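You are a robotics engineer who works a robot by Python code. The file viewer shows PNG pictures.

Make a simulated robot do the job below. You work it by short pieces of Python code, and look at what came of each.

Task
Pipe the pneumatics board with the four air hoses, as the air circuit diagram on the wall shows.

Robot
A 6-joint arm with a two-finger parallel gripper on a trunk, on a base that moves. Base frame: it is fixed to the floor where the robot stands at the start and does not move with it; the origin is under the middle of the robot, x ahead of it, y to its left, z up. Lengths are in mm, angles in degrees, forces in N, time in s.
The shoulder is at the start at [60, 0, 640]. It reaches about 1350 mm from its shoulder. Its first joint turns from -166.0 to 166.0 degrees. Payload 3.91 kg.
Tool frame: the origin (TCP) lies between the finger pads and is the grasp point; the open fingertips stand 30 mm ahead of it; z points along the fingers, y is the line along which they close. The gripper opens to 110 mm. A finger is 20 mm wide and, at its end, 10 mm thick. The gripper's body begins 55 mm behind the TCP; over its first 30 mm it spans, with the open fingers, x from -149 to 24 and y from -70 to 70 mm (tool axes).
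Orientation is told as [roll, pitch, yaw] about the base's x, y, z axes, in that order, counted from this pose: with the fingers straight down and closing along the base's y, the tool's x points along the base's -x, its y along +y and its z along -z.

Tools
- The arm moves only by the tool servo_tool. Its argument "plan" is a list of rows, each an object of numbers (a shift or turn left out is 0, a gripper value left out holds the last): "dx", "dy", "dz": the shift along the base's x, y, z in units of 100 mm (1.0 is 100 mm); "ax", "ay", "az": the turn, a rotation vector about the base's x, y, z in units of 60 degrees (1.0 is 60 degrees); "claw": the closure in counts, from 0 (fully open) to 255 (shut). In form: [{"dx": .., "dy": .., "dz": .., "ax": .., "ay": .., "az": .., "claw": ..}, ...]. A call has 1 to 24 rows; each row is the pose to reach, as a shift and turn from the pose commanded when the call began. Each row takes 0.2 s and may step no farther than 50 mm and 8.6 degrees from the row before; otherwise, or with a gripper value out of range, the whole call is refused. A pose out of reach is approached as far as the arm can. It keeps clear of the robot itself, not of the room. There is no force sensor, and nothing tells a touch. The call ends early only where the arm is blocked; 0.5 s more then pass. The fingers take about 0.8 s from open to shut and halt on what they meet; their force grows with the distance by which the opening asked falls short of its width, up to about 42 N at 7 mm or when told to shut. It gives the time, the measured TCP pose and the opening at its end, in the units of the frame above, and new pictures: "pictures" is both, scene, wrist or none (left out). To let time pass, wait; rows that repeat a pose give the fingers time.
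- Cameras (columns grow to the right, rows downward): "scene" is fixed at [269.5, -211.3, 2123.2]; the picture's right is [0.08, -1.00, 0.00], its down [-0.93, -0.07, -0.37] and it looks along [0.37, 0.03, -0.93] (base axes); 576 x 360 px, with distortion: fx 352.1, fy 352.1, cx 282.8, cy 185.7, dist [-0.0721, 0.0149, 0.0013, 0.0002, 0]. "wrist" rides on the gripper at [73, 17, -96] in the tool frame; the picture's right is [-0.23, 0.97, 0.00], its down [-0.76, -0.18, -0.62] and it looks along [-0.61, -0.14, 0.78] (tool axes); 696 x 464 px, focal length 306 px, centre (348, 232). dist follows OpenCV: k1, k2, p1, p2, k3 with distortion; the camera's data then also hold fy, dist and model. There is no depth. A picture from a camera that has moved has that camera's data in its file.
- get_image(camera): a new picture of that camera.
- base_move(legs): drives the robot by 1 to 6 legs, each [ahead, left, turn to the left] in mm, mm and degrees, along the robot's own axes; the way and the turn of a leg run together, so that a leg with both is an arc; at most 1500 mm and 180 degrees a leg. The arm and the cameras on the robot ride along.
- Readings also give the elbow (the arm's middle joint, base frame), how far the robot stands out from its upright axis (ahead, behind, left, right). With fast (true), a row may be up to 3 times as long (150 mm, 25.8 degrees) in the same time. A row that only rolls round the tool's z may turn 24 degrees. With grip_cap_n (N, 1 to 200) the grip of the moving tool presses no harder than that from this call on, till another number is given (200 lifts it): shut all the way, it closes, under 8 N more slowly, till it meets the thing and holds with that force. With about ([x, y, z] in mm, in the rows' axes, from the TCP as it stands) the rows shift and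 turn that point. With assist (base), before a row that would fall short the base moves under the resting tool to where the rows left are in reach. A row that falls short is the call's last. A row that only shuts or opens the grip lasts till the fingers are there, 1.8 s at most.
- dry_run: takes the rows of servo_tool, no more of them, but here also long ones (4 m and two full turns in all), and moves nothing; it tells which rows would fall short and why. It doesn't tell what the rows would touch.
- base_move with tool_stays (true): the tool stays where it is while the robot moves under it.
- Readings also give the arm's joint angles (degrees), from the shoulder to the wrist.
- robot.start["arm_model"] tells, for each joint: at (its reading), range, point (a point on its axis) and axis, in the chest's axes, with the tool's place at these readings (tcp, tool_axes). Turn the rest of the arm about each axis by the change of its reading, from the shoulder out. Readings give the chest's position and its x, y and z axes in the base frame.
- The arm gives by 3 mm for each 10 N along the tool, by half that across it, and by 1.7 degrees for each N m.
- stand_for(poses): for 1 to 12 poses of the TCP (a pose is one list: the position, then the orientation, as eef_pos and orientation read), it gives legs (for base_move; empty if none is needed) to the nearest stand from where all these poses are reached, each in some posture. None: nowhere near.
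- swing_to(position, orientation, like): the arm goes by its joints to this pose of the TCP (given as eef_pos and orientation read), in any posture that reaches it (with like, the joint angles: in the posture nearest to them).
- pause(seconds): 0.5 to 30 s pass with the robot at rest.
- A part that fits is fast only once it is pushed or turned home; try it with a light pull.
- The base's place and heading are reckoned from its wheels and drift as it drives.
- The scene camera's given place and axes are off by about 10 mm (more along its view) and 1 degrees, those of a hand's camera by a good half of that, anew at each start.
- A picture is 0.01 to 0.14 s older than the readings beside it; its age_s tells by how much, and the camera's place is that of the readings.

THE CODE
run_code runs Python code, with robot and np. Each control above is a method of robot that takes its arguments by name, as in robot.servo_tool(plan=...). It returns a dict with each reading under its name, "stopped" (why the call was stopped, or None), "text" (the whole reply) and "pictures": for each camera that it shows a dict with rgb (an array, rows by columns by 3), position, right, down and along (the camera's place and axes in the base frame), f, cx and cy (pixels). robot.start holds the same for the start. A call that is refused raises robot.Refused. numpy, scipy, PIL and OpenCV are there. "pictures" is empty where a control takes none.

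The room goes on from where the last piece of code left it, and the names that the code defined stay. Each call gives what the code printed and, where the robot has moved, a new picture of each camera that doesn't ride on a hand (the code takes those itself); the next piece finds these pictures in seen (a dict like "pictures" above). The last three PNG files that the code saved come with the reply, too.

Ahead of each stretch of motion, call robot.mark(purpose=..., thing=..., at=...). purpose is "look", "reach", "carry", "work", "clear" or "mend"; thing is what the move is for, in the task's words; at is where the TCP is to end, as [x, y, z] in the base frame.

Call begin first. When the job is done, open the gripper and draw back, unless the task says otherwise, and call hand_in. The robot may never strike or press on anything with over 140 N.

Request:
begin()

```text
The code runs in /workdir/runs/start0.
clock: 0.0
eef_pos: [469.9, -374.4, 1102.8]
orientation: [0.0, 0.0, 0.0]
opening: 110.1
joint angles: [42.4, -3.7, 0.0, 90.7, 0.0, 92.9, -42.4]
elbow: [66.0, -2.4, 1235.5]
robot x, y, heading: [0.4, -2.0, -0.4]
stands out: [622.0, 305.0, 305.0, 443.0]
chest position: [61.4, -0.1, 639.7]
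chest axes: [[1.0, 0.0, -0.0022], [0.0, 1.0, 0.0012], [0.0022, -0.0012, 1.0]]
at 0 s; pictures: scene
```

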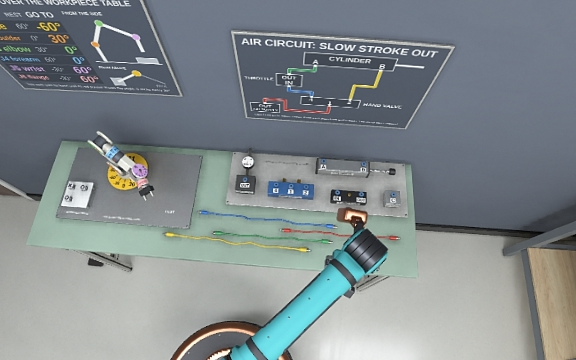

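```python
import numpy as np, cv2, json
from PIL import Image
print(robot.start.keys())
for k,v in robot.start.items():
    if k not in('pictures',): print(k, v)
s=robot.get_image(camera='scene'); print(s.keys())
print({k:v for k,v in s['pictures']['scene'].items() if k!='rgb'})
w=robot.get_image(camera='wrist')
print({k:v for k,v in w['pictures']['wrist'].items() if k!='rgb'})
S=s['pictures']['scene']; W=w['pictures']['wrist']
def save(img,name,box=None,sc=1):
    im=Image.fromarray(img)
    if box: im=im.crop(box)
    im=im.resize((int(im.width*sc),int(im.height*sc)),Image.LANCZOS); im.save(name)
save(S['rgb'],'a.png',(220,15,470,140),5)
save(S['rgb'],'b.png',(150,135,430,285),5)
save(W['rgb'],'c.png',None,2)
```

```text
dict_keys(['stopped', 'text', 'clock', 'eef_pos', 'orientation', 'opening', 'joint angles', 'elbow', 'robot x, y, heading', 'stands out', 'chest position', 'chest axes', 'pictures', 'arm_model'])
stopped None
text clock: 0.0
eef_pos: [469.9, -374.4, 1102.8]
orientation: [0.0, 0.0, 0.0]
opening: 110.1
joint angles: [42.4, -3.7, 0.0, 90.7, 0.0, 92.9, -42.4]
elbow: [66.0, -2.4, 1235.5]
robot x, y, heading: [0.4, -2.0, -0.4]
stands out: [622.0, 305.0, 305.0, 443.0]
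chest position: [61.4, -0.1, 639.7]
chest axes: [[1.0, 0.0, -0.0022], [0.0, 1.0, 0.0012], [0.0022, -0.0012, 1.0]]
clock 0.0
eef_pos [469.9, -374.4, 1102.8]
orientation [0.0, 0.0, 0.0]
opening 110.1
joint angles [42.4, -3.7, 0.0, 90.7, 0.0, 92.9, -42.4]
elbow [66.0, -2.4, 1235.5]
robot x, y, heading [0.4, -2.0, -0.4]
stands out [622.0, 305.0, 305.0, 443.0]
chest position [61.4, -0.1, 639.7]
chest axes [[1.0, 0.0, -0.0022], [0.0, 1.0, 0.0012], [0.0022, -0.0012, 1.0]]
arm_model {'at': [42.38, -3.7, 0.0, 90.66, 0.05, 92.94, -42.38], 'range': [[-164.0, 164.0], [-84.0, 118.0], [0.0, 0.0], [2.0, 147.0], [-164.0, 164.0], [-115.0, 115.0], [-172.0, 172.0]], 'point': [[-1.1, 0.6, -149.3], [-1.4, 0.8, 0.7], [-10.3, 8.7, 178.1], [3.1, -3.9, 595.2], [130.3, -120.0, 651.1], [404.8, -370.5, 671.7], [405.0, -370.6, 601.7]], 'axis': [[0.0022, -0.0012, -1.0], [0.674, 0.7387, 0.0006], [0.0, 0.0, 0.0], [0.674, 0.7387, 0.0006], [0.7375, -0.673, 0.0554], [0.674, 0.7387, 0.0015], [0.004, -0.0017, -1.0]], 'slides': [False, False, False, False, False, False, False], 'tcp': [405.6, -370.8, 466.7], 'tool_axes': [[-1.0, 0.0, -0.004], [0.0, 1.0, -0.0017], [0.004, -0.0017, -1.0]]}
dict_keys(['stopped', 'text', 'taken', 'pictures'])
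{'position': array([ 269.5, -211.3, 2123.2]), 'right': array([ 0.0798, -0.9968,  0.    ]), 'down': array([-0.9253, -0.0741, -0.3719]), 'along': array([ 0.3707,  0.0297, -0.9283]), 'f': 352.1, 'cx': 282.8, 'cy': 185.7, 'fy': 352.1, 'dist': array([-0.0721,  0.0149,  0.0013,  0.0002,  0.    ]), 'model': 'radial', 'age_s': 0.099}
{'position': array([ 397.9, -357. , 1197.6]), 'right': array([0.2258, 0.9741, 0.0025]), 'down': array([ 0.7625, -0.1782,  0.622 ]), 'along': array([ 0.6064, -0.1386, -0.783 ]), 'f': 305.8, 'cx': 348.0, 'cy': 232.0, 'age_s': 0.105}
at 0 s; pictures: a.png, b.png, c.png
```

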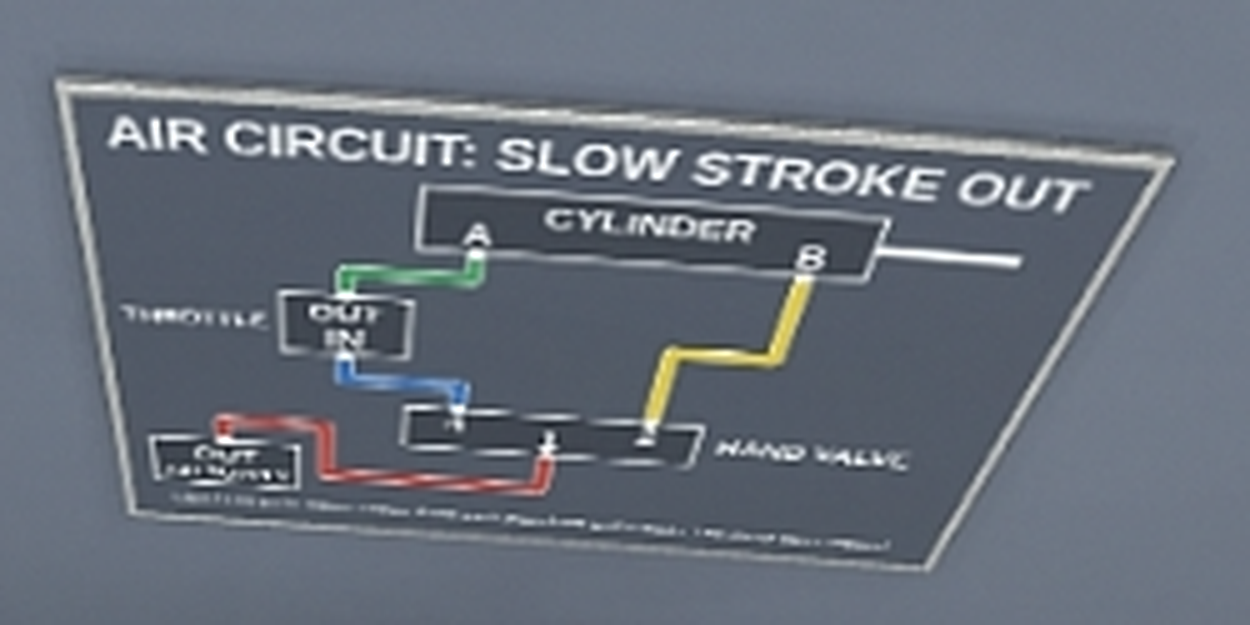

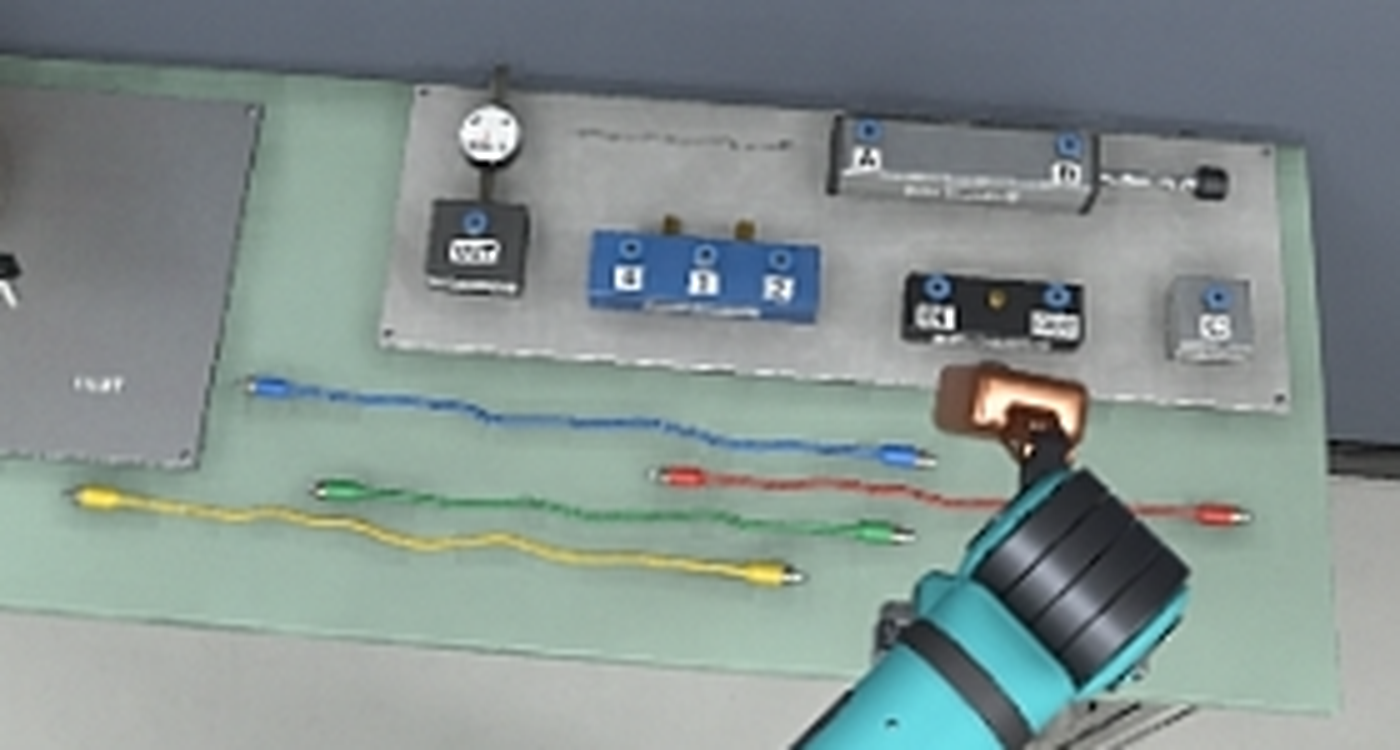

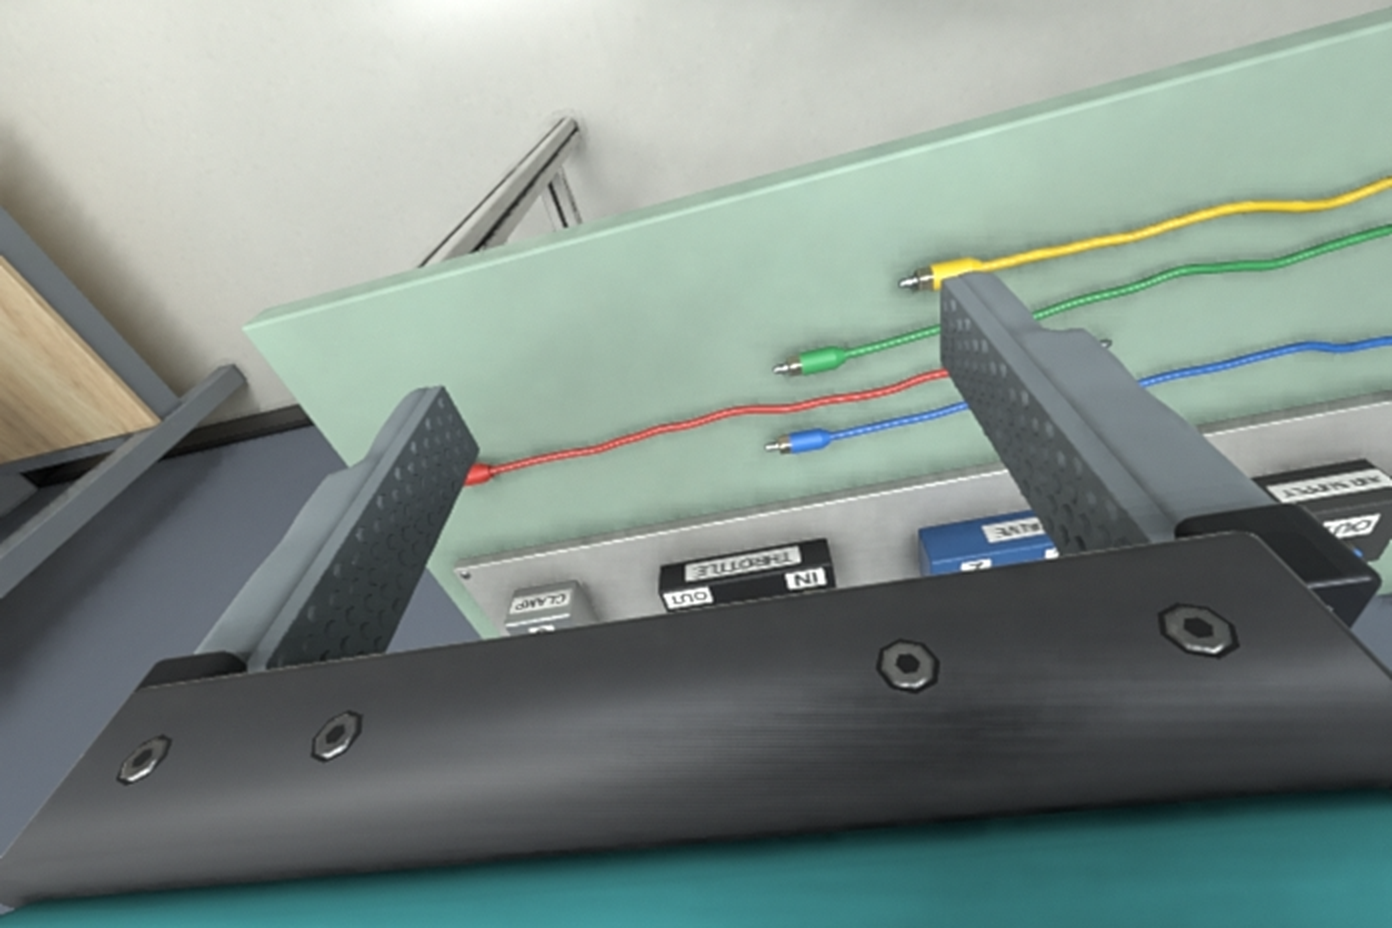

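```python
from scipy.spatial.transform import Rotation as Rot
def ray(C,u,v):
    K=np.array([[C['f'],0,C['cx']],[0,C.get('fy',C['f']),C['cy']],[0,0,1.]])
    d=np.array(C.get('dist',np.zeros(5)),float)
    p=cv2.undistortPoints(np.array([[[u,v]]],float),K,d)[0,0]
    r=p[0]*np.array(C['right'])+p[1]*np.array(C['down'])+np.array(C['along'])
    return np.array(C['position'],float),r/np.linalg.norm(r)
def proj(C,P):
    P=np.atleast_2d(np.array(P,float))-C['position']
    X=np.stack([P@C['right'],P@C['down'],P@C['along']],1)
    K=np.array([[C['f'],0,C['cx']],[0,C.get('fy',C['f']),C['cy']],[0,0,1.]])
    d=np.array(C.get('dist',np.zeros(5)),float)
    return cv2.projectPoints(X,np.zeros(3),np.zeros(3),K,d)[0][:,0]
def onz(C,u,v,z):
    o,r=ray(C,u,v); return o+r*(z-o[2])/r[2]
def tri(obs):
    A=np.zeros((3,3));b=np.zeros(3);rs=[]
    for C,u,v in obs:
        o,r=ray(C,u,v);M=np.eye(3)-np.outer(r,r);A+=M;b+=M@o;rs.append((o,r))
    p=np.linalg.solve(A,b)
    return p,[round(float(np.linalg.norm(np.cross(p-o,r))),1) for o,r in rs]
np.set_printoptions(precision=1,suppress=True)
def sp(x,y): return (150+x/5-0.5,135+y/5-0.5)
def wp(x,y): return (x/2-0.5,y/2-0.5)
for n,a,b in [('ytip',(803,577),(900,284)),('gtip',(914,537),(775,371)),('btip',(937,461),(766,447)),('corner',(1339,712),(243,326)),('screw',(1280,399),(465,575)),('ybody',(765,573),(955,271))]:
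    print(n,*tri([(S,*sp(*a)),(W,*wp(*b))]))
acc=[robot.get_image(camera='scene')['pictures']['scene']['rgb'].astype(float) for i in range(12)]
Sav=np.mean(acc,0).astype(np.uint8)
src=np.float32([[220+60/5,15+80/5],[220+1173/5,15+158/5],[220+930/5,15+568/5],[220+133/5,15+513/5]])-0.5
H=cv2.getPerspectiveTransform(src,np.float32([[0,0],[1400,0],[1400,900],[0,900]]))
save(cv2.warpPerspective(Sav,H,(1400,900),flags=cv2.INTER_CUBIC),'a.png')
save(Sav,'b.png',None,2.5)
```

```text
ytip [ 522.6 -287.7  925.7] [4.2, 4.2]
gtip [ 547.3 -355.3  946.1] [2.3, 2.3]
btip [ 607.5 -369.8  924.5] [5.0, 5.0]
corner [ 484.4 -678.3  838.8] [16.6, 16.6]
screw [ 694.6 -620.1  886.6] [15.1, 15.1]
ybody [ 524.9 -261.5  919.2] [4.1, 4.1]
at 0 s; pictures: a.png, b.png
```

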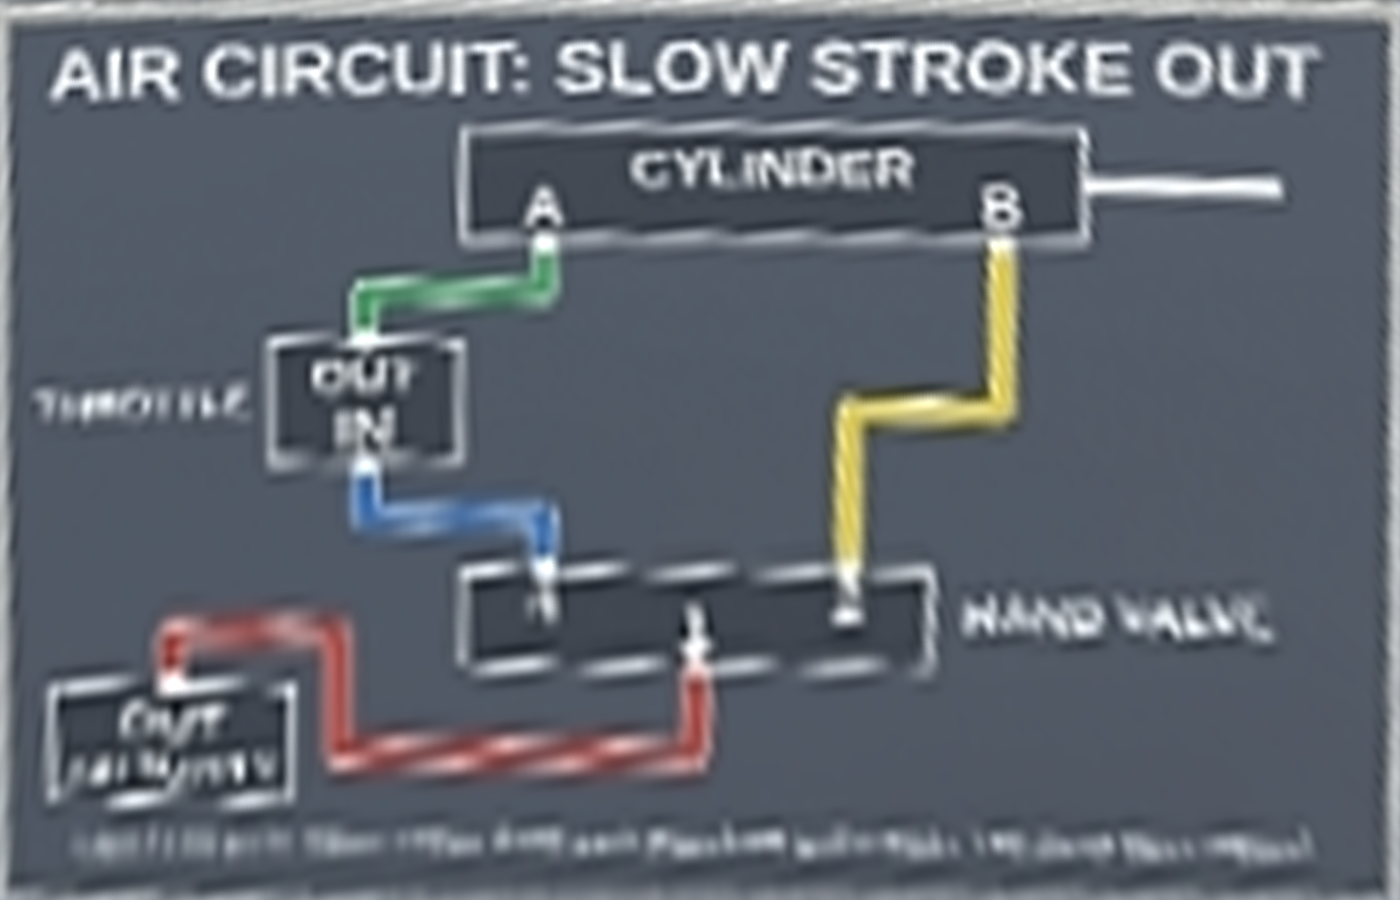

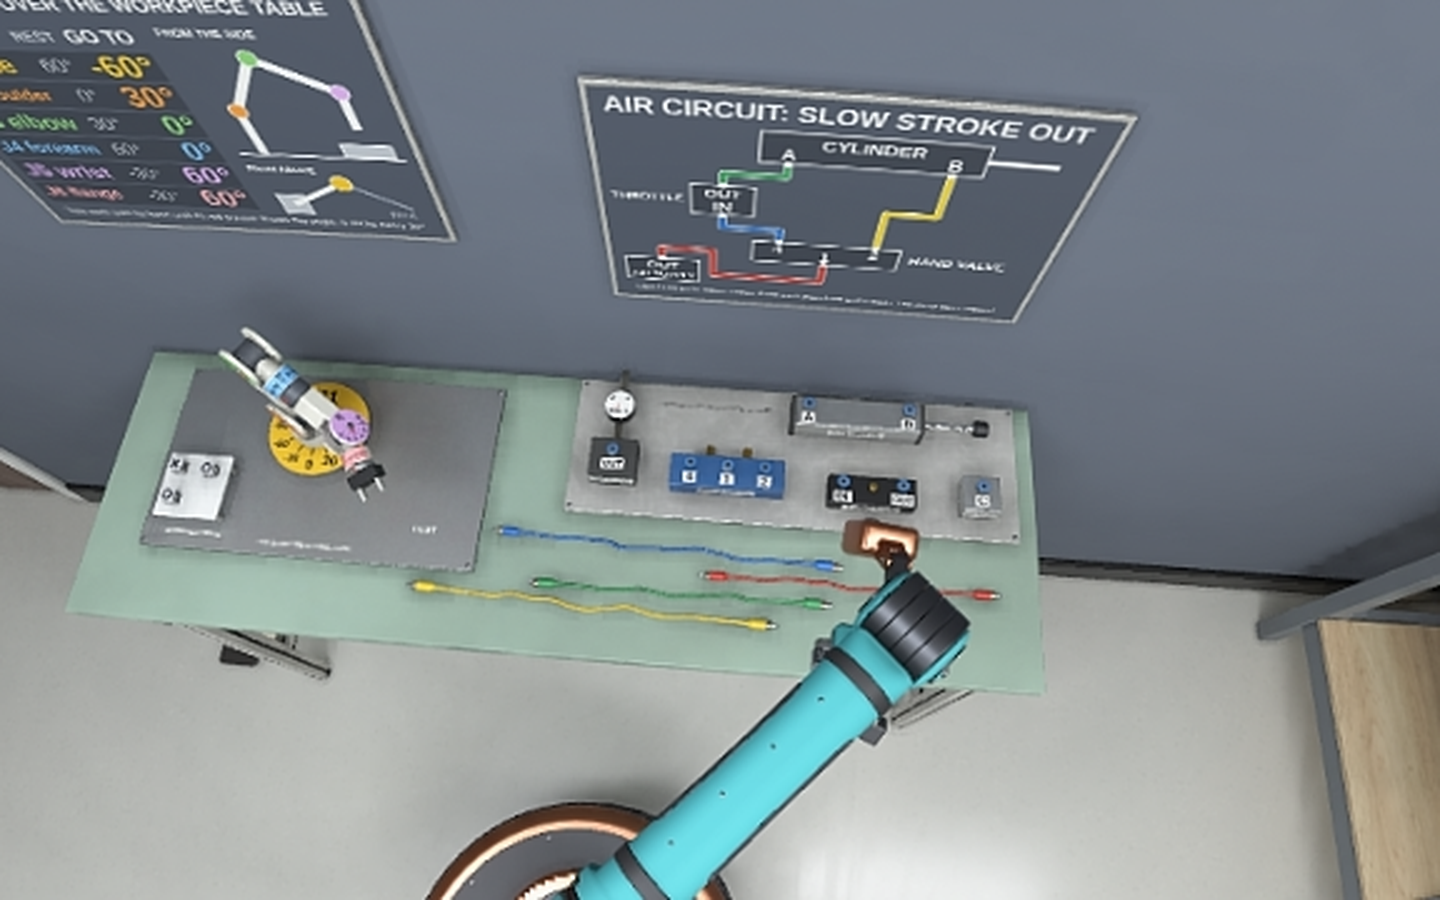

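```python
pts=dict(bL=(247,386),bR=(937,461),rL=(647,473),rR=(1251,518),gL=(308,489),gR=(914,537),yL=(66,493),yR=(803,577),
 bFL=(380,345),bFR=(1290,412),bBL=(415,86),bBR=(1277,145),tFR=(1339,712),tBR=(1305,147))
ports=dict(sup=(475,222),v4=(630,247),v1=(706,254),v2=(781,260),tin=(937,287),tout=(1057,296),C=(1217,296),A=(868,130),B=(1069,144))
for z in (800,850,900):
    print(z)
    for k,v in pts.items(): print('  ',k,onz(S,*sp(*v),z))
    for k,v in ports.items(): print('  ',k,onz(S,*sp(*v),z+50))
    for n,b in [('ytip',(900,284)),('gtip',(775,371)),('btip',(766,447)),('corner',(243,326)),('screw',(465,575))]: print('  W',n,onz(W,*wp(*b),z))
im=Sav.copy()
save(im,'a.png',(310,195,410,305),10)
tcp=np.array([469.9,-374.4,1102.8])
for p in [(0,0,0),(149,0,55),(149,0,85),(149,0,120),(-73,17,96),(0,0,205)]:
    print(p,(proj(S,tcp+p)[0]+0.5-[310,195])*10)
```

```text
800
   bL [661.3 152.5 800. ]
   bR [ 644.  -391.7  800. ]
   rL [ 616.8 -168.4  800. ]
   rR [ 617.3 -635.3  800. ]
   gL [582.8  91.4 800. ]
   gR [ 582.8 -375.6  800. ]
   yL [563.7 279.3 800. ]
   yR [ 545.6 -292.7  800. ]
   bFL [703.8  52.  800. ]
   bFR [ 705.3 -669.8  800. ]
   bBL [935.2  55.1 800. ]
   bBR [ 938.9 -671.1  800. ]
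   tFR [ 474.3 -696.2  800. ]
   tBR [ 939.1 -694.8  800. ]
   sup [794.6 -18.2 850. ]
   v4 [ 783.2 -141.6  850. ]
   v1 [ 782.1 -201.1  850. ]
   v2 [ 781.7 -259.7  850. ]
   tin [ 768.9 -381.5  850. ]
   tout [ 768.9 -474.8  850. ]
   C [ 778.9 -599.8  850. ]
   A [ 899.6 -323.2  850. ]
   B [ 900.4 -484.9  850. ]
  W ytip [ 585.4 -259.3  800. ]
  W gtip [ 632.4 -351.1  800. ]
  W btip [ 700.4 -368.6  800. ]
  W corner [ 511.9 -709.5  800. ]
  W screw [ 787.1 -676.6  800. ]
850
   bL [646.5 138.7 850. ]
   bR [ 629.9 -384.8  850. ]
   rL [ 603.7 -170.   850. ]
   rR [ 604.1 -619.2  850. ]
   gL [571.  80. 850.]
   gR [ 571.  -369.4  850. ]
   yL [552.6 260.8 850. ]
   yR [ 535.1 -289.6  850. ]
   bFL [687.4  42.1 850. ]
   bFR [ 688.8 -652.5  850. ]
   bBL [910.  45. 850.]
   bBR [ 913.6 -653.7  850. ]
   tFR [ 466.5 -677.9  850. ]
   tBR [ 913.8 -676.5  850. ]
   sup [774.  -25.8 900. ]
   v4 [ 763.  -144.3  900. ]
   v1 [ 761.9 -201.5  900. ]
   v2 [ 761.6 -257.8  900. ]
   tin [ 749.3 -374.9  900. ]
   tout [ 749.3 -464.4  900. ]
   C [ 758.9 -584.5  900. ]
   A [ 874.8 -318.8  900. ]
   B [ 875.6 -474.2  900. ]
  W ytip [ 561.8 -271.6  850. ]
  W gtip [ 602.9 -351.8  850. ]
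  W btip [ 662.4 -367.2  850. ]
  W corner [ 497.5 -665.2  850. ]
  W screw [ 738.2 -636.4  850. ]
900
   bL [631.7 125.  900. ]
   bR [ 615.7 -378.   900. ]
   rL [ 590.6 -171.6  900. ]
   rR [ 591.  -603.2  900. ]
   gL [559.1  68.5 900. ]
   gR [ 559.1 -363.2  900. ]
   yL [541.5 242.2 900. ]
   yR [ 524.7 -286.6  900. ]
   bFL [671.   32.1 900. ]
   bFR [ 672.3 -635.2  900. ]
   bBL [884.8  35.  900. ]
   bBR [ 888.3 -636.3  900. ]
   tFR [ 458.8 -659.6  900. ]
   tBR [ 888.5 -658.3  900. ]
   sup [753.4 -33.4 950. ]
   v4 [ 742.9 -147.   950. ]
   v1 [ 741.8 -201.9  950. ]
   v2 [ 741.5 -255.9  950. ]
   tin [ 729.7 -368.2  950. ]
   tout [ 729.7 -454.1  950. ]
   C [ 738.9 -569.2  950. ]
   A [ 850.1 -314.4  950. ]
   B [ 850.8 -463.4  950. ]
  W ytip [ 538.3 -283.9  900. ]
  W gtip [ 573.4 -352.6  900. ]
  W btip [ 624.3 -365.7  900. ]
  W corner [ 483.2 -620.9  900. ]
  W screw [ 689.2 -596.2  900. ]
(0, 0, 0) [348.7 623. ]
(149, 0, 55) [388.3  76.7]
(149, 0, 85) [406.6  41.8]
(149, 0, 120) [429.3  -1.4]
(-73, 17, 96) [338.1 831.8]
(0, 0, 205) [490.4 463.3]
at 0 s; pictures: a.png
```

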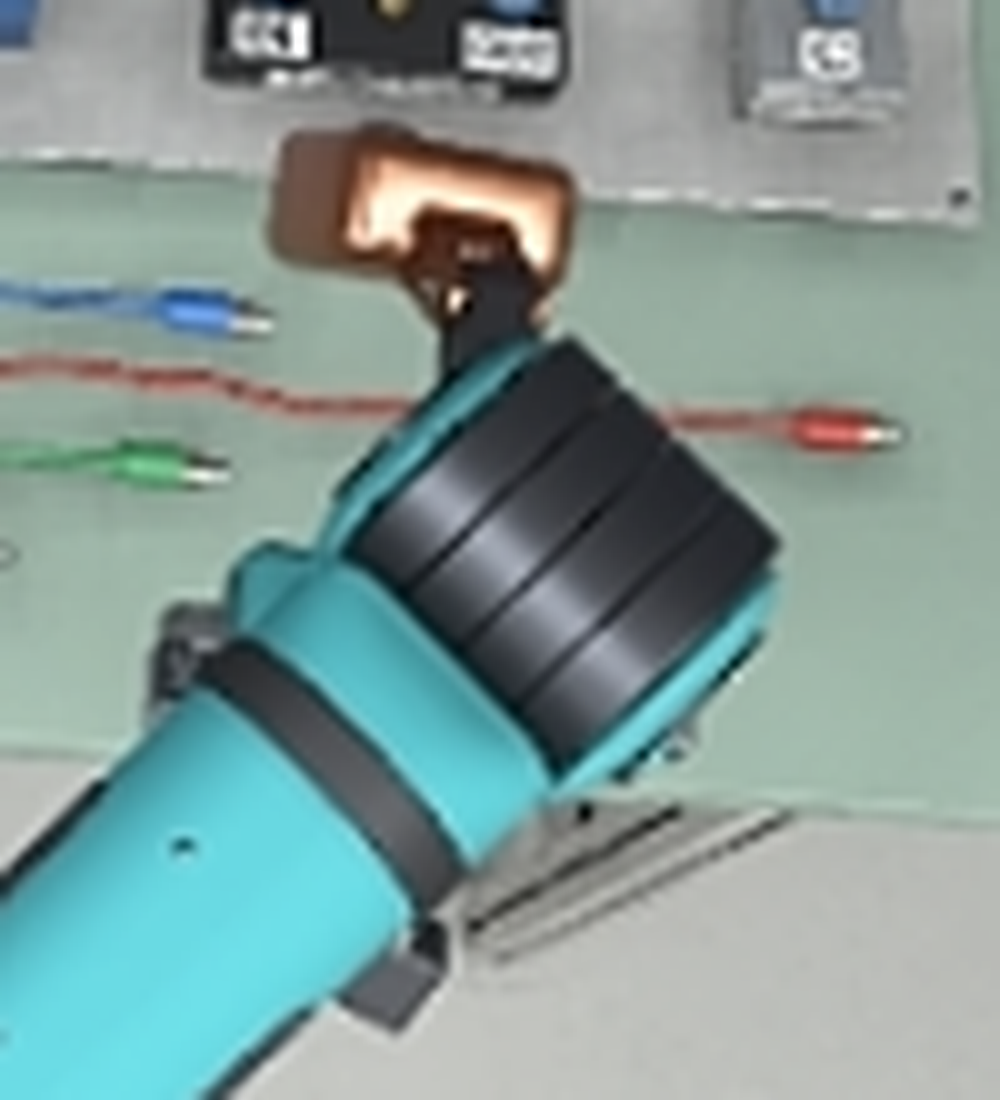

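```python
def onx(C,u,v,x):
    o,r=ray(C,u,v); return o+r*(x-o[0])/r[0]
dg=[onx(S,*p,915) for p in src]; print(np.array(dg))
R0=np.array([[-1,0,0],[0,1,0],[0,0,-1.]])
def Rof(o): return Rot.from_euler('xyz',o,degrees=True).as_matrix()@R0
def oof(R): return Rot.from_matrix(R@R0.T).as_euler('xyz',degrees=True)
camT=dict(p=R0.T@(W['position']-tcp),r=R0.T@W['right'],d=R0.T@W['down'],a=R0.T@W['along'])
np.set_printoptions(precision=3,suppress=True);print(camT)
np.set_printoptions(precision=1,suppress=True)
def vcam(p,R): return dict(position=np.array(p)+R@camT['p'],right=R@camT['r'],down=R@camT['d'],along=R@camT['a'],f=305.8,cx=348.,cy=232.)
for p,o in [((570,-290,1120),(0,-38,0)),((570,-290,1120),(0,-42,12))]:
    C=vcam(p,Rof(o)); print(p,o,C['position'])
    print(proj(C,dg)); 
    for k,v in ports.items(): print(k,proj(C,onz(S,*sp(*v),900)))
```

```text
[[ 915.   -35.6 1488. ]
 [ 915.  -570.6 1487.9]
 [ 915.  -572.8 1109.7]
 [ 915.   -34.9 1107. ]]
{'p': array([ 72. ,  17.4, -94.8]), 'r': array([-0.226,  0.974, -0.003]), 'd': array([-0.762, -0.178, -0.622]), 'a': array([-0.606, -0.139,  0.783])}
(570, -290, 1120) (0, -38, 0) [ 454.9 -272.6 1150.4]
[[684.8 589.8]
 [224.7 596.2]
 [213.4 303.2]
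 [571.6 243.9]]
sup [[587.9  34.9]]
v4 [[477.9  55.2]]
v1 [[425.9  67.5]]
v2 [[376.8  79.6]]
tin [[277.1  97.1]]
tout [[207.4 114.8]]
C [[127.5 140.5]]
A [[344.  140.7]]
B [[250.3 162.1]]
(570, -290, 1120) (0, -42, 12) [ 452.  -297.3 1142.3]
[[565.6 517.5]
 [156.2 607. ]
 [143.5 296.4]
 [498.3 240.6]]
sup [[524.8  57.6]]
v4 [[434.7  61.2]]
v1 [[387.   65.7]]
v2 [[338.9  70.8]]
tin [[231.5  74.4]]
tout [[145.7  83.6]]
C [[ 34.5 102.1]]
A [[297.6 128.4]]
B [[191.5 141.5]]
at 0 s; pictures: none, as the robot has not moved
```

```python
cmd={'p':np.array([469.9,-374.4,1102.8]),'R':Rof([0,0,0])}
last={}
shots=[]
def rows_to(wps,step=40,astep=7.5,ease=True):
    """wps: list of (p,R,claw or None); returns absolute poses"""
    out=[];p0,Ra=cmd['p'],cmd['R']
    for p,R,cl in wps:
        p=np.array(p,float); rv=Rot.from_matrix(R@Ra.T).as_rotvec()
        n=max(1,int(np.ceil(max(np.linalg.norm(p-p0)/step,np.degrees(np.linalg.norm(rv))/astep))))
        for i in range(1,n+1):
            s=i/n
            out.append((p0+(p-p0)*s,Rot.from_rotvec(rv*s).as_matrix()@Ra,cl))
        p0,Ra=p,R
    return out
def mkplan(poses,p0=None,Ra=None):
    if p0 is None: p0,Ra=cmd['p'],cmd['R']
    plan=[]
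    for p,R,cl in poses:
        d=(p-p0)/100; a=np.degrees(Rot.from_matrix(R@Ra.T).as_rotvec())/60
        r=dict(dx=float(d[0]),dy=float(d[1]),dz=float(d[2]),ax=float(a[0]),ay=float(a[1]),az=float(a[2]))
        if cl is not None: r['claw']=int(cl)
        plan.append(r)
    return plan
def run(poses,pics='wrist',**kw):
    global last
    for i in range(0,len(poses),24):
        ch=poses[i:i+24]
        r=robot.servo_tool(plan=mkplan(ch),pictures=pics if i+24>=len(poses) else 'none',**kw)
        last=r
        cmd['p'],cmd['R']=np.array(ch[-1][0],float),ch[-1][1]
        if r['stopped']:
            print('STOPPED',r['text']); break
    print('t',r['clock'],'pos',r['eef_pos'],'cmd',cmd['p'],'ori',r['orientation'],'cmd',oof(cmd['R']),'open',r['opening'],'q',r['joint angles'])
    if 'wrist' in r['pictures']:
        w=r['pictures']['wrist']; w['tcp']=np.array(r['eef_pos']); w['R']=Rof(r['orientation']); w['open']=r['opening']; shots.append(w); print('shot',len(shots)-1)
    return r
def go(p,R,cl=None,pics='wrist',step=40,astep=7.5,**kw):
    return run(rows_to([(p,R,cl)],step,astep),pics,**kw)
W['tcp']=tcp;W['R']=R0;W['open']=110.1;shots.append(W)
robot.mark(purpose='look',thing='air circuit diagram',at=[560,-290,1110])
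r=go((560,-290,1110),Rof((0,-52,0)))
save(shots[-1]['rgb'],'a.png',None,2)
```

```text
t 2.8 pos [560.2, -287.1, 1109.8] cmd [ 560. -290. 1110.] ori [-0.3, -51.8, 0.5] cmd [  0. -52.   0.] open 110.1 q [40.5, -14.7, 0.0, 108.1, 41.3, 50.7, -57.2]
shot 1
at 3 s; pictures: scene, a.png
```

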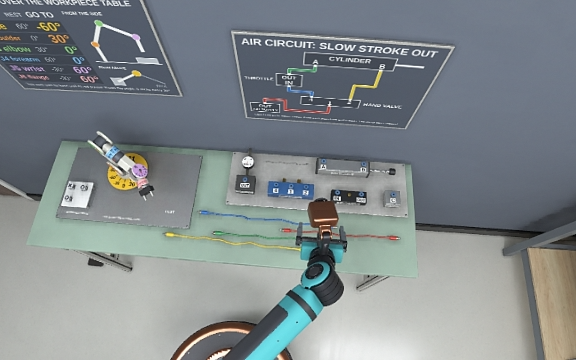

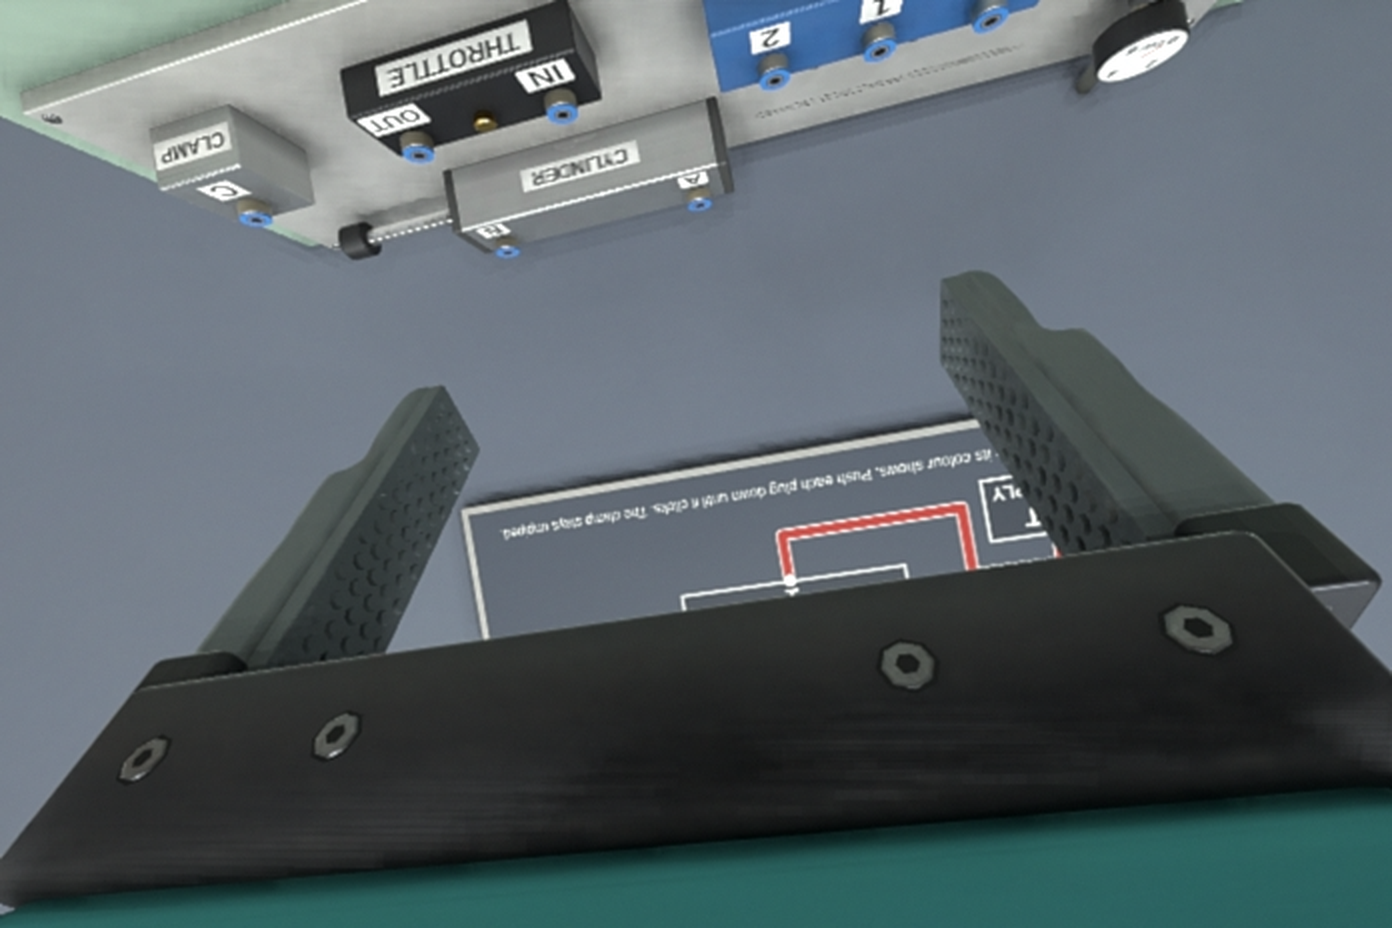

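```python
def savg(n=8):
    L=[robot.get_image(camera='scene')['pictures']['scene'] for i in range(n)]
    C=dict(L[0]); C['rgb']=np.mean([l['rgb'].astype(float) for l in L],0).astype(np.uint8); return C
def wavg(i=-1,n=6):
    L=[robot.get_image(camera='wrist')['pictures']['wrist'] for k in range(n)]
    shots[i]['rgb']=np.mean([l['rgb'].astype(float) for l in L],0).astype(np.uint8)
    for k in ('position','right','down','along'): shots[i][k]=L[-1][k]
S1=savg(); print(shots[1]['position']); wavg(); print(shots[1]['position'])
def crop(C,name,box,sc,grid=True,marks=()):
    from PIL import ImageDraw
    im=Image.fromarray(C['rgb']).crop(box); im=im.resize((int(im.width*sc),int(im.height*sc)),Image.BICUBIC)
    d=ImageDraw.Draw(im)
    if grid:
        st=10 if sc>=6 else 20
        for u in range((box[0]//st+1)*st,box[2],st):
            x=(u+0.5-box[0])*sc; d.line([x,0,x,8],fill=(255,255,0)); d.text((x+2,8),str(u),fill=(255,255,0))
        for v in range((box[1]//st+1)*st,box[3],st):
            y=(v+0.5-box[1])*sc; d.line([0,y,8,y],fill=(255,255,0)); d.text((10,y-5),str(v),fill=(255,255,0))
    for u,v in marks:
        x=(u+0.5-box[0])*sc;y=(v+0.5-box[1])*sc
        d.line([x-5,y,x+5,y],fill=(255,0,255));d.line([x,y-5,x,y+5],fill=(255,0,255))
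    im.save(name)
p1,R1=shots[1]['tcp'],shots[1]['R']
crop(S1,'a.png',(275,180,375,300),9,marks=proj(S1,[p1+R1@np.array(x) for x in [(0,55,30),(0,-55,30),(-149,0,-55),(-149,0,-85),(-149,0,-115),(0,0,-205),(0,70,-55),(0,-70,-55)]]))
crop(shots[1],'b.png',(0,0,350,140),4)
crop(shots[0],'c.png',(200,120,560,340),4)
```

```text
[ 440.  -271.2 1113. ]
[ 440.  -271.2 1113. ]
at 3 s; pictures: a.png, b.png, c.png
```

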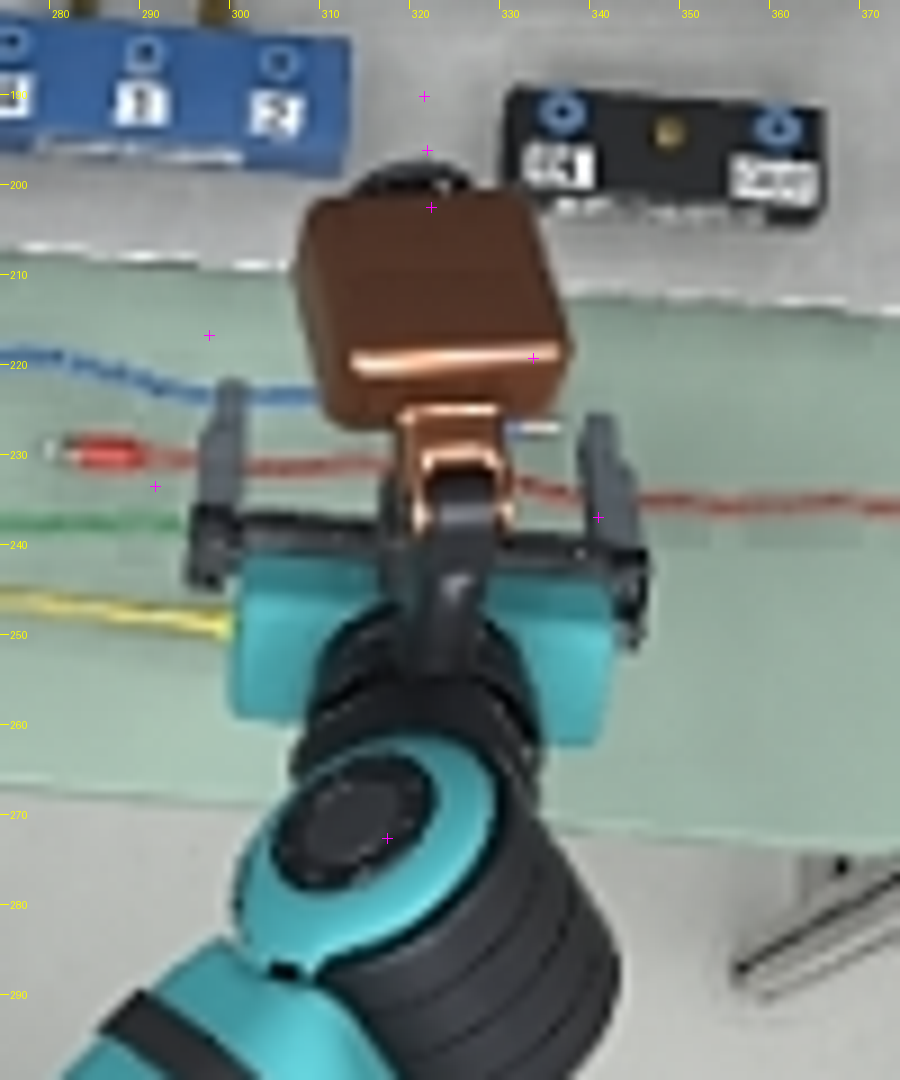

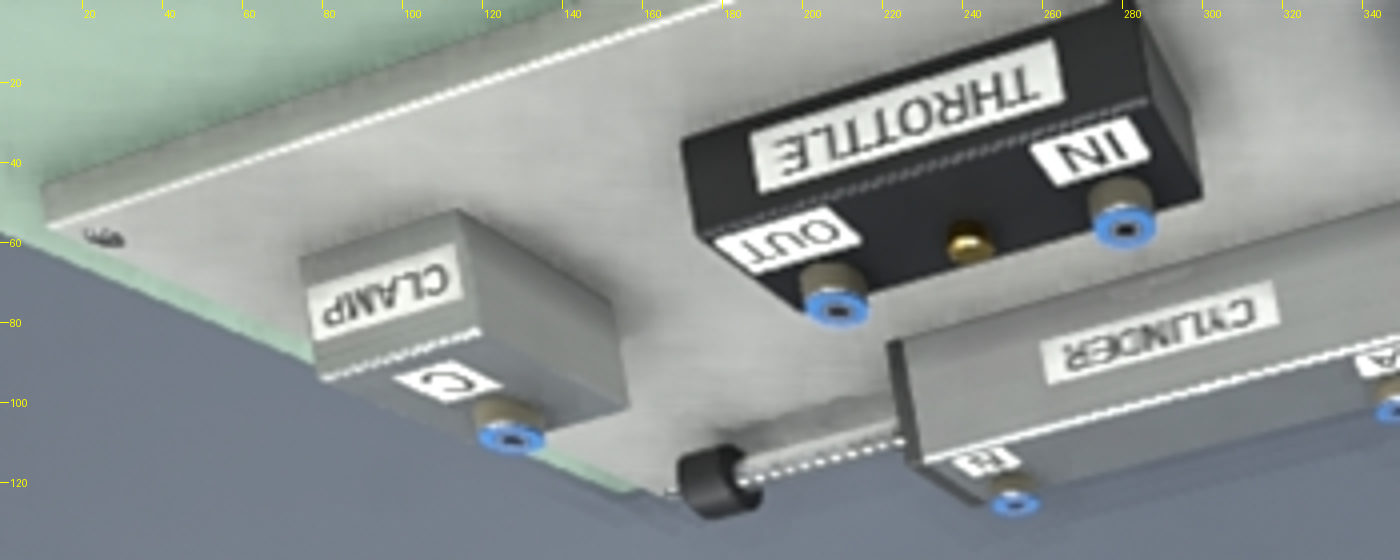

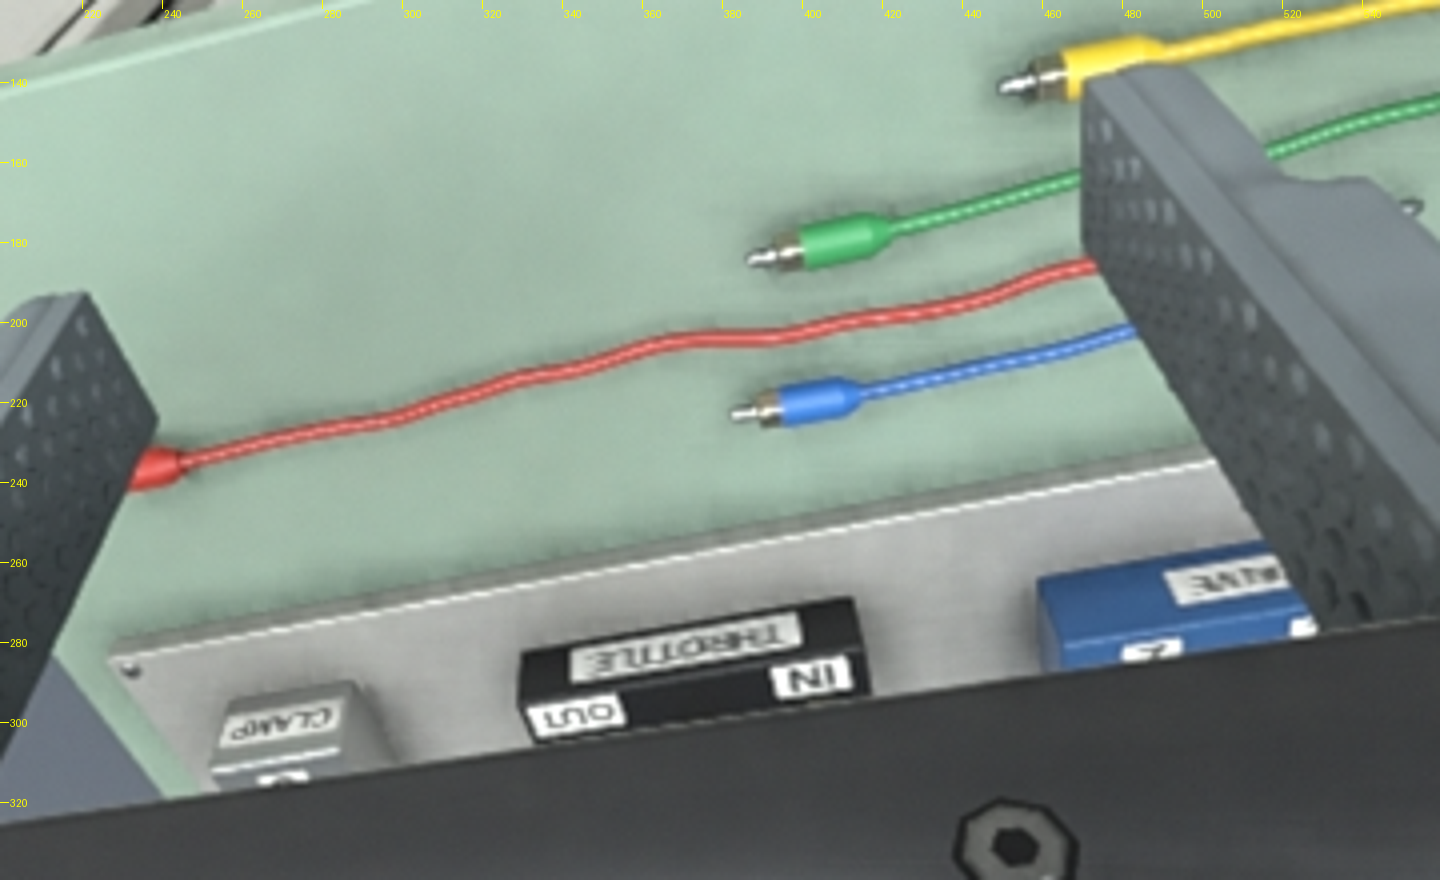

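```python
np.set_printoptions(precision=3,suppress=True)
for w in shots: print(w['R'].T@(w['position']-w['tcp']),w['R'].T@w['right'],w['R'].T@w['along'])
np.set_printoptions(precision=1,suppress=True)
from scipy.optimize import least_squares
OBS=[]  # (cam key, name, u, v, sigma)
def add(cam,box,sc,d,sig=0.5):
    for k,(x,y) in d.items(): OBS.append((cam,k,box[0]+x/sc-0.5,box[1]+y/sc-0.5,sig))
add(0,(200,120),4,dict(screw=(131,668),bFR=(110,658),thb1=(522,652),tl1=(570,653),tl2=(799,612),tl3=(803,643),tl4=(573,684),cl_b2=(356,680),gtip=(747,260),btip=(731,415),ytip=(998,89),inl=(811,677),outl=(577,717),l2=(1152,652)))
add(1,(0,0),4,dict(screw=(104,237),bFR=(48,228),thb1=(681,140),tl1=(750,134),tl2=(1057,39),tl3=(1063,98),tl4=(758,193),cl_b2=(459,209),C=(512,439),tout=(837,310),tin=(1125,229),B=(1015,504),inl=(1091,152),outl=(787,240),knob=(968,249)))
add(1,(0,0),2,dict(A=(700,204),v2=(774,80),v1=(879,49),v4=(990,18),l2=(770,38),dBR=(462,507),gauge=(1143,57)),0.7)
add('S',(150,135),5,dict(screw=(1280,399),bFR=(1290,412),gtip=(914,537),btip=(937,461),ytip=(803,577),inl=(936,317),outl=(1056,325),l2=(779,289),knob=(997,298),gauge=(489,134),**{k:v for k,v in ports.items() if k!='sup'}),0.4)
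add('S',(220,15),5,dict(dBR=(932,570)),0.5)
# points known in the tool frame, seen by the scene camera
TOBS=[('S',p1+R1@np.array([0,60,30]),275+232/9-0.5,180+381/9-0.5,0.6),('S',p1+R1@np.array([0,-60,30]),275+598/9-0.5,180+413/9-0.5,0.6)]
def corr(C,x):
    A=np.stack([C['right'],C['down'],C['along']],1); 
    u,s_,vt=np.linalg.svd(A);A=u@vt
    D=dict(C); D['position']=C['position']+A@x[:3]; A2=A@Rot.from_rotvec(np.radians(x[3:6])).as_matrix()
    D['right'],D['down'],D['along']=A2.T; return D
cal=dict(S=np.zeros(6),W=np.zeros(6)); P={}
def cam(k,c=None):
    c=c or cal
    return corr(S,c['S']) if k=='S' else corr(shots[k],c['W'])
EXTRA=[]
def BA(verbose=True):
    names=sorted({o[1] for o in OBS if sum(q[1]==o[1] for q in OBS)>1})
    for n in names:
        if n not in P: P[n]=tri([(cam(o[0]),o[2],o[3]) for o in OBS if o[1]==n])[0]
    ks=sorted({o[0] for o in OBS if o[0]!='S'})
    x0=np.concatenate([cal['S'],cal['W']]+[np.zeros(6)]*len(ks)+[P[n] for n in names]); off=12+6*len(ks)
    def f(x):
        c=dict(S=x[:6],W=x[6:12]); Q={n:x[off+3*i:off+3+3*i] for i,n in enumerate(names)}
        r=[x[:6]/[8,8,15,.8,.8,.8],x[6:12]/[4,4,6,.5,.5,.5],x[12:off]/np.tile([.4,.4,.4,.1,.1,.1],len(ks))]
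        for k in ['S']+ks:
            C=cam(k,c)
            if k!='S': j=ks.index(k); C=corr(C,x[12+6*j:18+6*j])
            oo=[o for o in OBS if o[0]==k and o[1] in Q]
            if oo: r.append(((proj(C,[Q[o[1]] for o in oo])-[[o[2],o[3]] for o in oo])/np.array([[o[4]] for o in oo])).ravel())
        for k,X,u,v,sg in TOBS: r.append((proj(cam(k,c),X)[0]-[u,v])/sg)
        for e in EXTRA: r.append(np.atleast_1d(e(Q)))
        return np.concatenate(r)
    s=least_squares(f,x0,loss='soft_l1',f_scale=2)
    x=s.x; cal['S']=x[:6];cal['W']=x[6:12]
    cov=np.linalg.inv(s.jac.T@s.jac); sd=np.sqrt(np.diag(cov))
    for i,n in enumerate(names):
        P[n]=x[off+3*i:off+3+3*i]
        if verbose: print(n,P[n],'+-',sd[off+3*i:off+3+3*i],[(o[0],round(float(np.linalg.norm(proj(cam(o[0]),P[n])[0]-o[2:4])),1)) for o in OBS if o[1]==n])
    print('rms',np.sqrt(np.mean(s.fun**2)),'S',np.round(cal['S'],2).tolist(),'W',np.round(cal['W'],2).tolist(),np.round(sd[6:12],2).tolist())
BA()
crop(shots[1],'a.png',(150,170,290,280),9,marks=proj(cam(1),[p1+R1@np.array(x) for x in [(10,-55,30),(-10,-55,30),(10,-65,30)]]))
crop(shots[1],'b.png',(440,110,580,220),9,marks=proj(cam(1),[p1+R1@np.array(x) for x in [(10,55,30),(-10,55,30),(10,65,30)]]))
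```

```text
[ 72.   17.4 -94.8] [-0.226  0.974 -0.003] [-0.606 -0.139  0.783]
[ 71.729  16.444 -96.414] [-0.228  0.974  0.003] [-0.606 -0.144  0.783]
A [ 883.2 -297.8  920.5] +- [5.9 2.6 5.4] [(1, 0.2), ('S', 0.1)]
B [ 887.  -449.8  919.6] +- [5.9 3.9 5.8] [(1, 0.1), ('S', 0.2)]
C [ 777.8 -562.1  910.3] +- [4.3 5.1 5.7] [(1, 0.1), ('S', 0.3)]
bFR [ 710.4 -627.4  864.4] +- [3.6 6.  6.5] [(0, 0.3), (1, 0.3), ('S', 0.2)]
btip [ 647.5 -367.1  863.8] +- [3.6 2.5 6.6] [(0, 0.3), ('S', 0.1)]
cl_b2 [ 742.1 -535.4  865.7] +- [4.6 5.  6.6] [(0, 0.4), (1, 0.1)]
dBR [ 937.4 -551.9 1105. ] +- [6.3 5.4 4.2] [(1, 0.5), ('S', 0.4)]
gauge [857.9 -12.1 908.1] +- [5.8 4.3 4.9] [(1, 0.3), ('S', 0.1)]
gtip [ 588.8 -352.7  866.4] +- [3.2 2.3 7.1] [(0, 0.3), ('S', 0.1)]
inl [ 748.7 -356.8  894.5] +- [4.  2.6 5.2] [(0, 0.4), (1, 0.3), ('S', 0.3)]
knob [ 765.5 -401.1  899.4] +- [4.3 3.1 5.4] [(1, 0.1), ('S', 0.1)]
l2 [ 754.1 -240.   903.1] +- [4.3 2.2 4.9] [(0, 0.4), (1, 0.3), ('S', 0.3)]
outl [ 751.3 -446.   893.2] +- [3.9 3.4 5.5] [(0, 0.8), (1, 0.3), ('S', 0.2)]
screw [ 719.4 -622.4  863.1] +- [3.7 6.  6.6] [(0, 0.7), (1, 0.3), ('S', 0.3)]
thb1 [ 742.6 -466.3  864.8] +- [4.5 3.9 6.3] [(0, 0.3), (1, 0.1)]
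tin [ 767.7 -356.2  904.3] +- [4.3 2.7 5.2] [(1, 0.1), ('S', 0.0)]
tl1 [ 744.4 -447.4  867.3] +- [4.6 3.6 6.2] [(0, 0.4), (1, 0.2)]
tl2 [ 738.1 -357.1  871.8] +- [4.7 2.6 5.8] [(0, 0.2), (1, 0.1)]
tl3 [ 736.9 -357.8  887.8] +- [4.5 2.6 5.4] [(0, 0.5), (1, 0.3)]
tl4 [ 739.  -444.7  887.7] +- [4.4 3.6 5.7] [(0, 0.8), (1, 0.4)]
tout [ 769.5 -444.9  903.6] +- [4.3 3.6 5.5] [(1, 0.1), ('S', 0.0)]
v1 [ 774.2 -184.7  911.2] +- [4.5 2.5 4.8] [(1, 0.2), ('S', 0.0)]
v2 [ 774.4 -240.1  912.5] +- [4.5 2.3 4.9] [(1, 0.2), ('S', 0.0)]
v4 [ 774.8 -128.8  910.3] +- [4.6 3.  4.7] [(1, 0.3), ('S', 0.1)]
ytip [ 553.5 -275.6  862.1] +- [2.8 2.2 6.7] [(0, 0.3), ('S', 0.2)]
rms 0.41736464734234346 S [-8.55, -1.04, 17.8, 0.68, -0.29, -0.99] W [2.95, -0.6, 2.15, 0.39, -0.47, 0.05] [2.28, 1.91, 1.45, 0.36, 0.22, 0.24]
at 3 s; pictures: a.png, b.png
```

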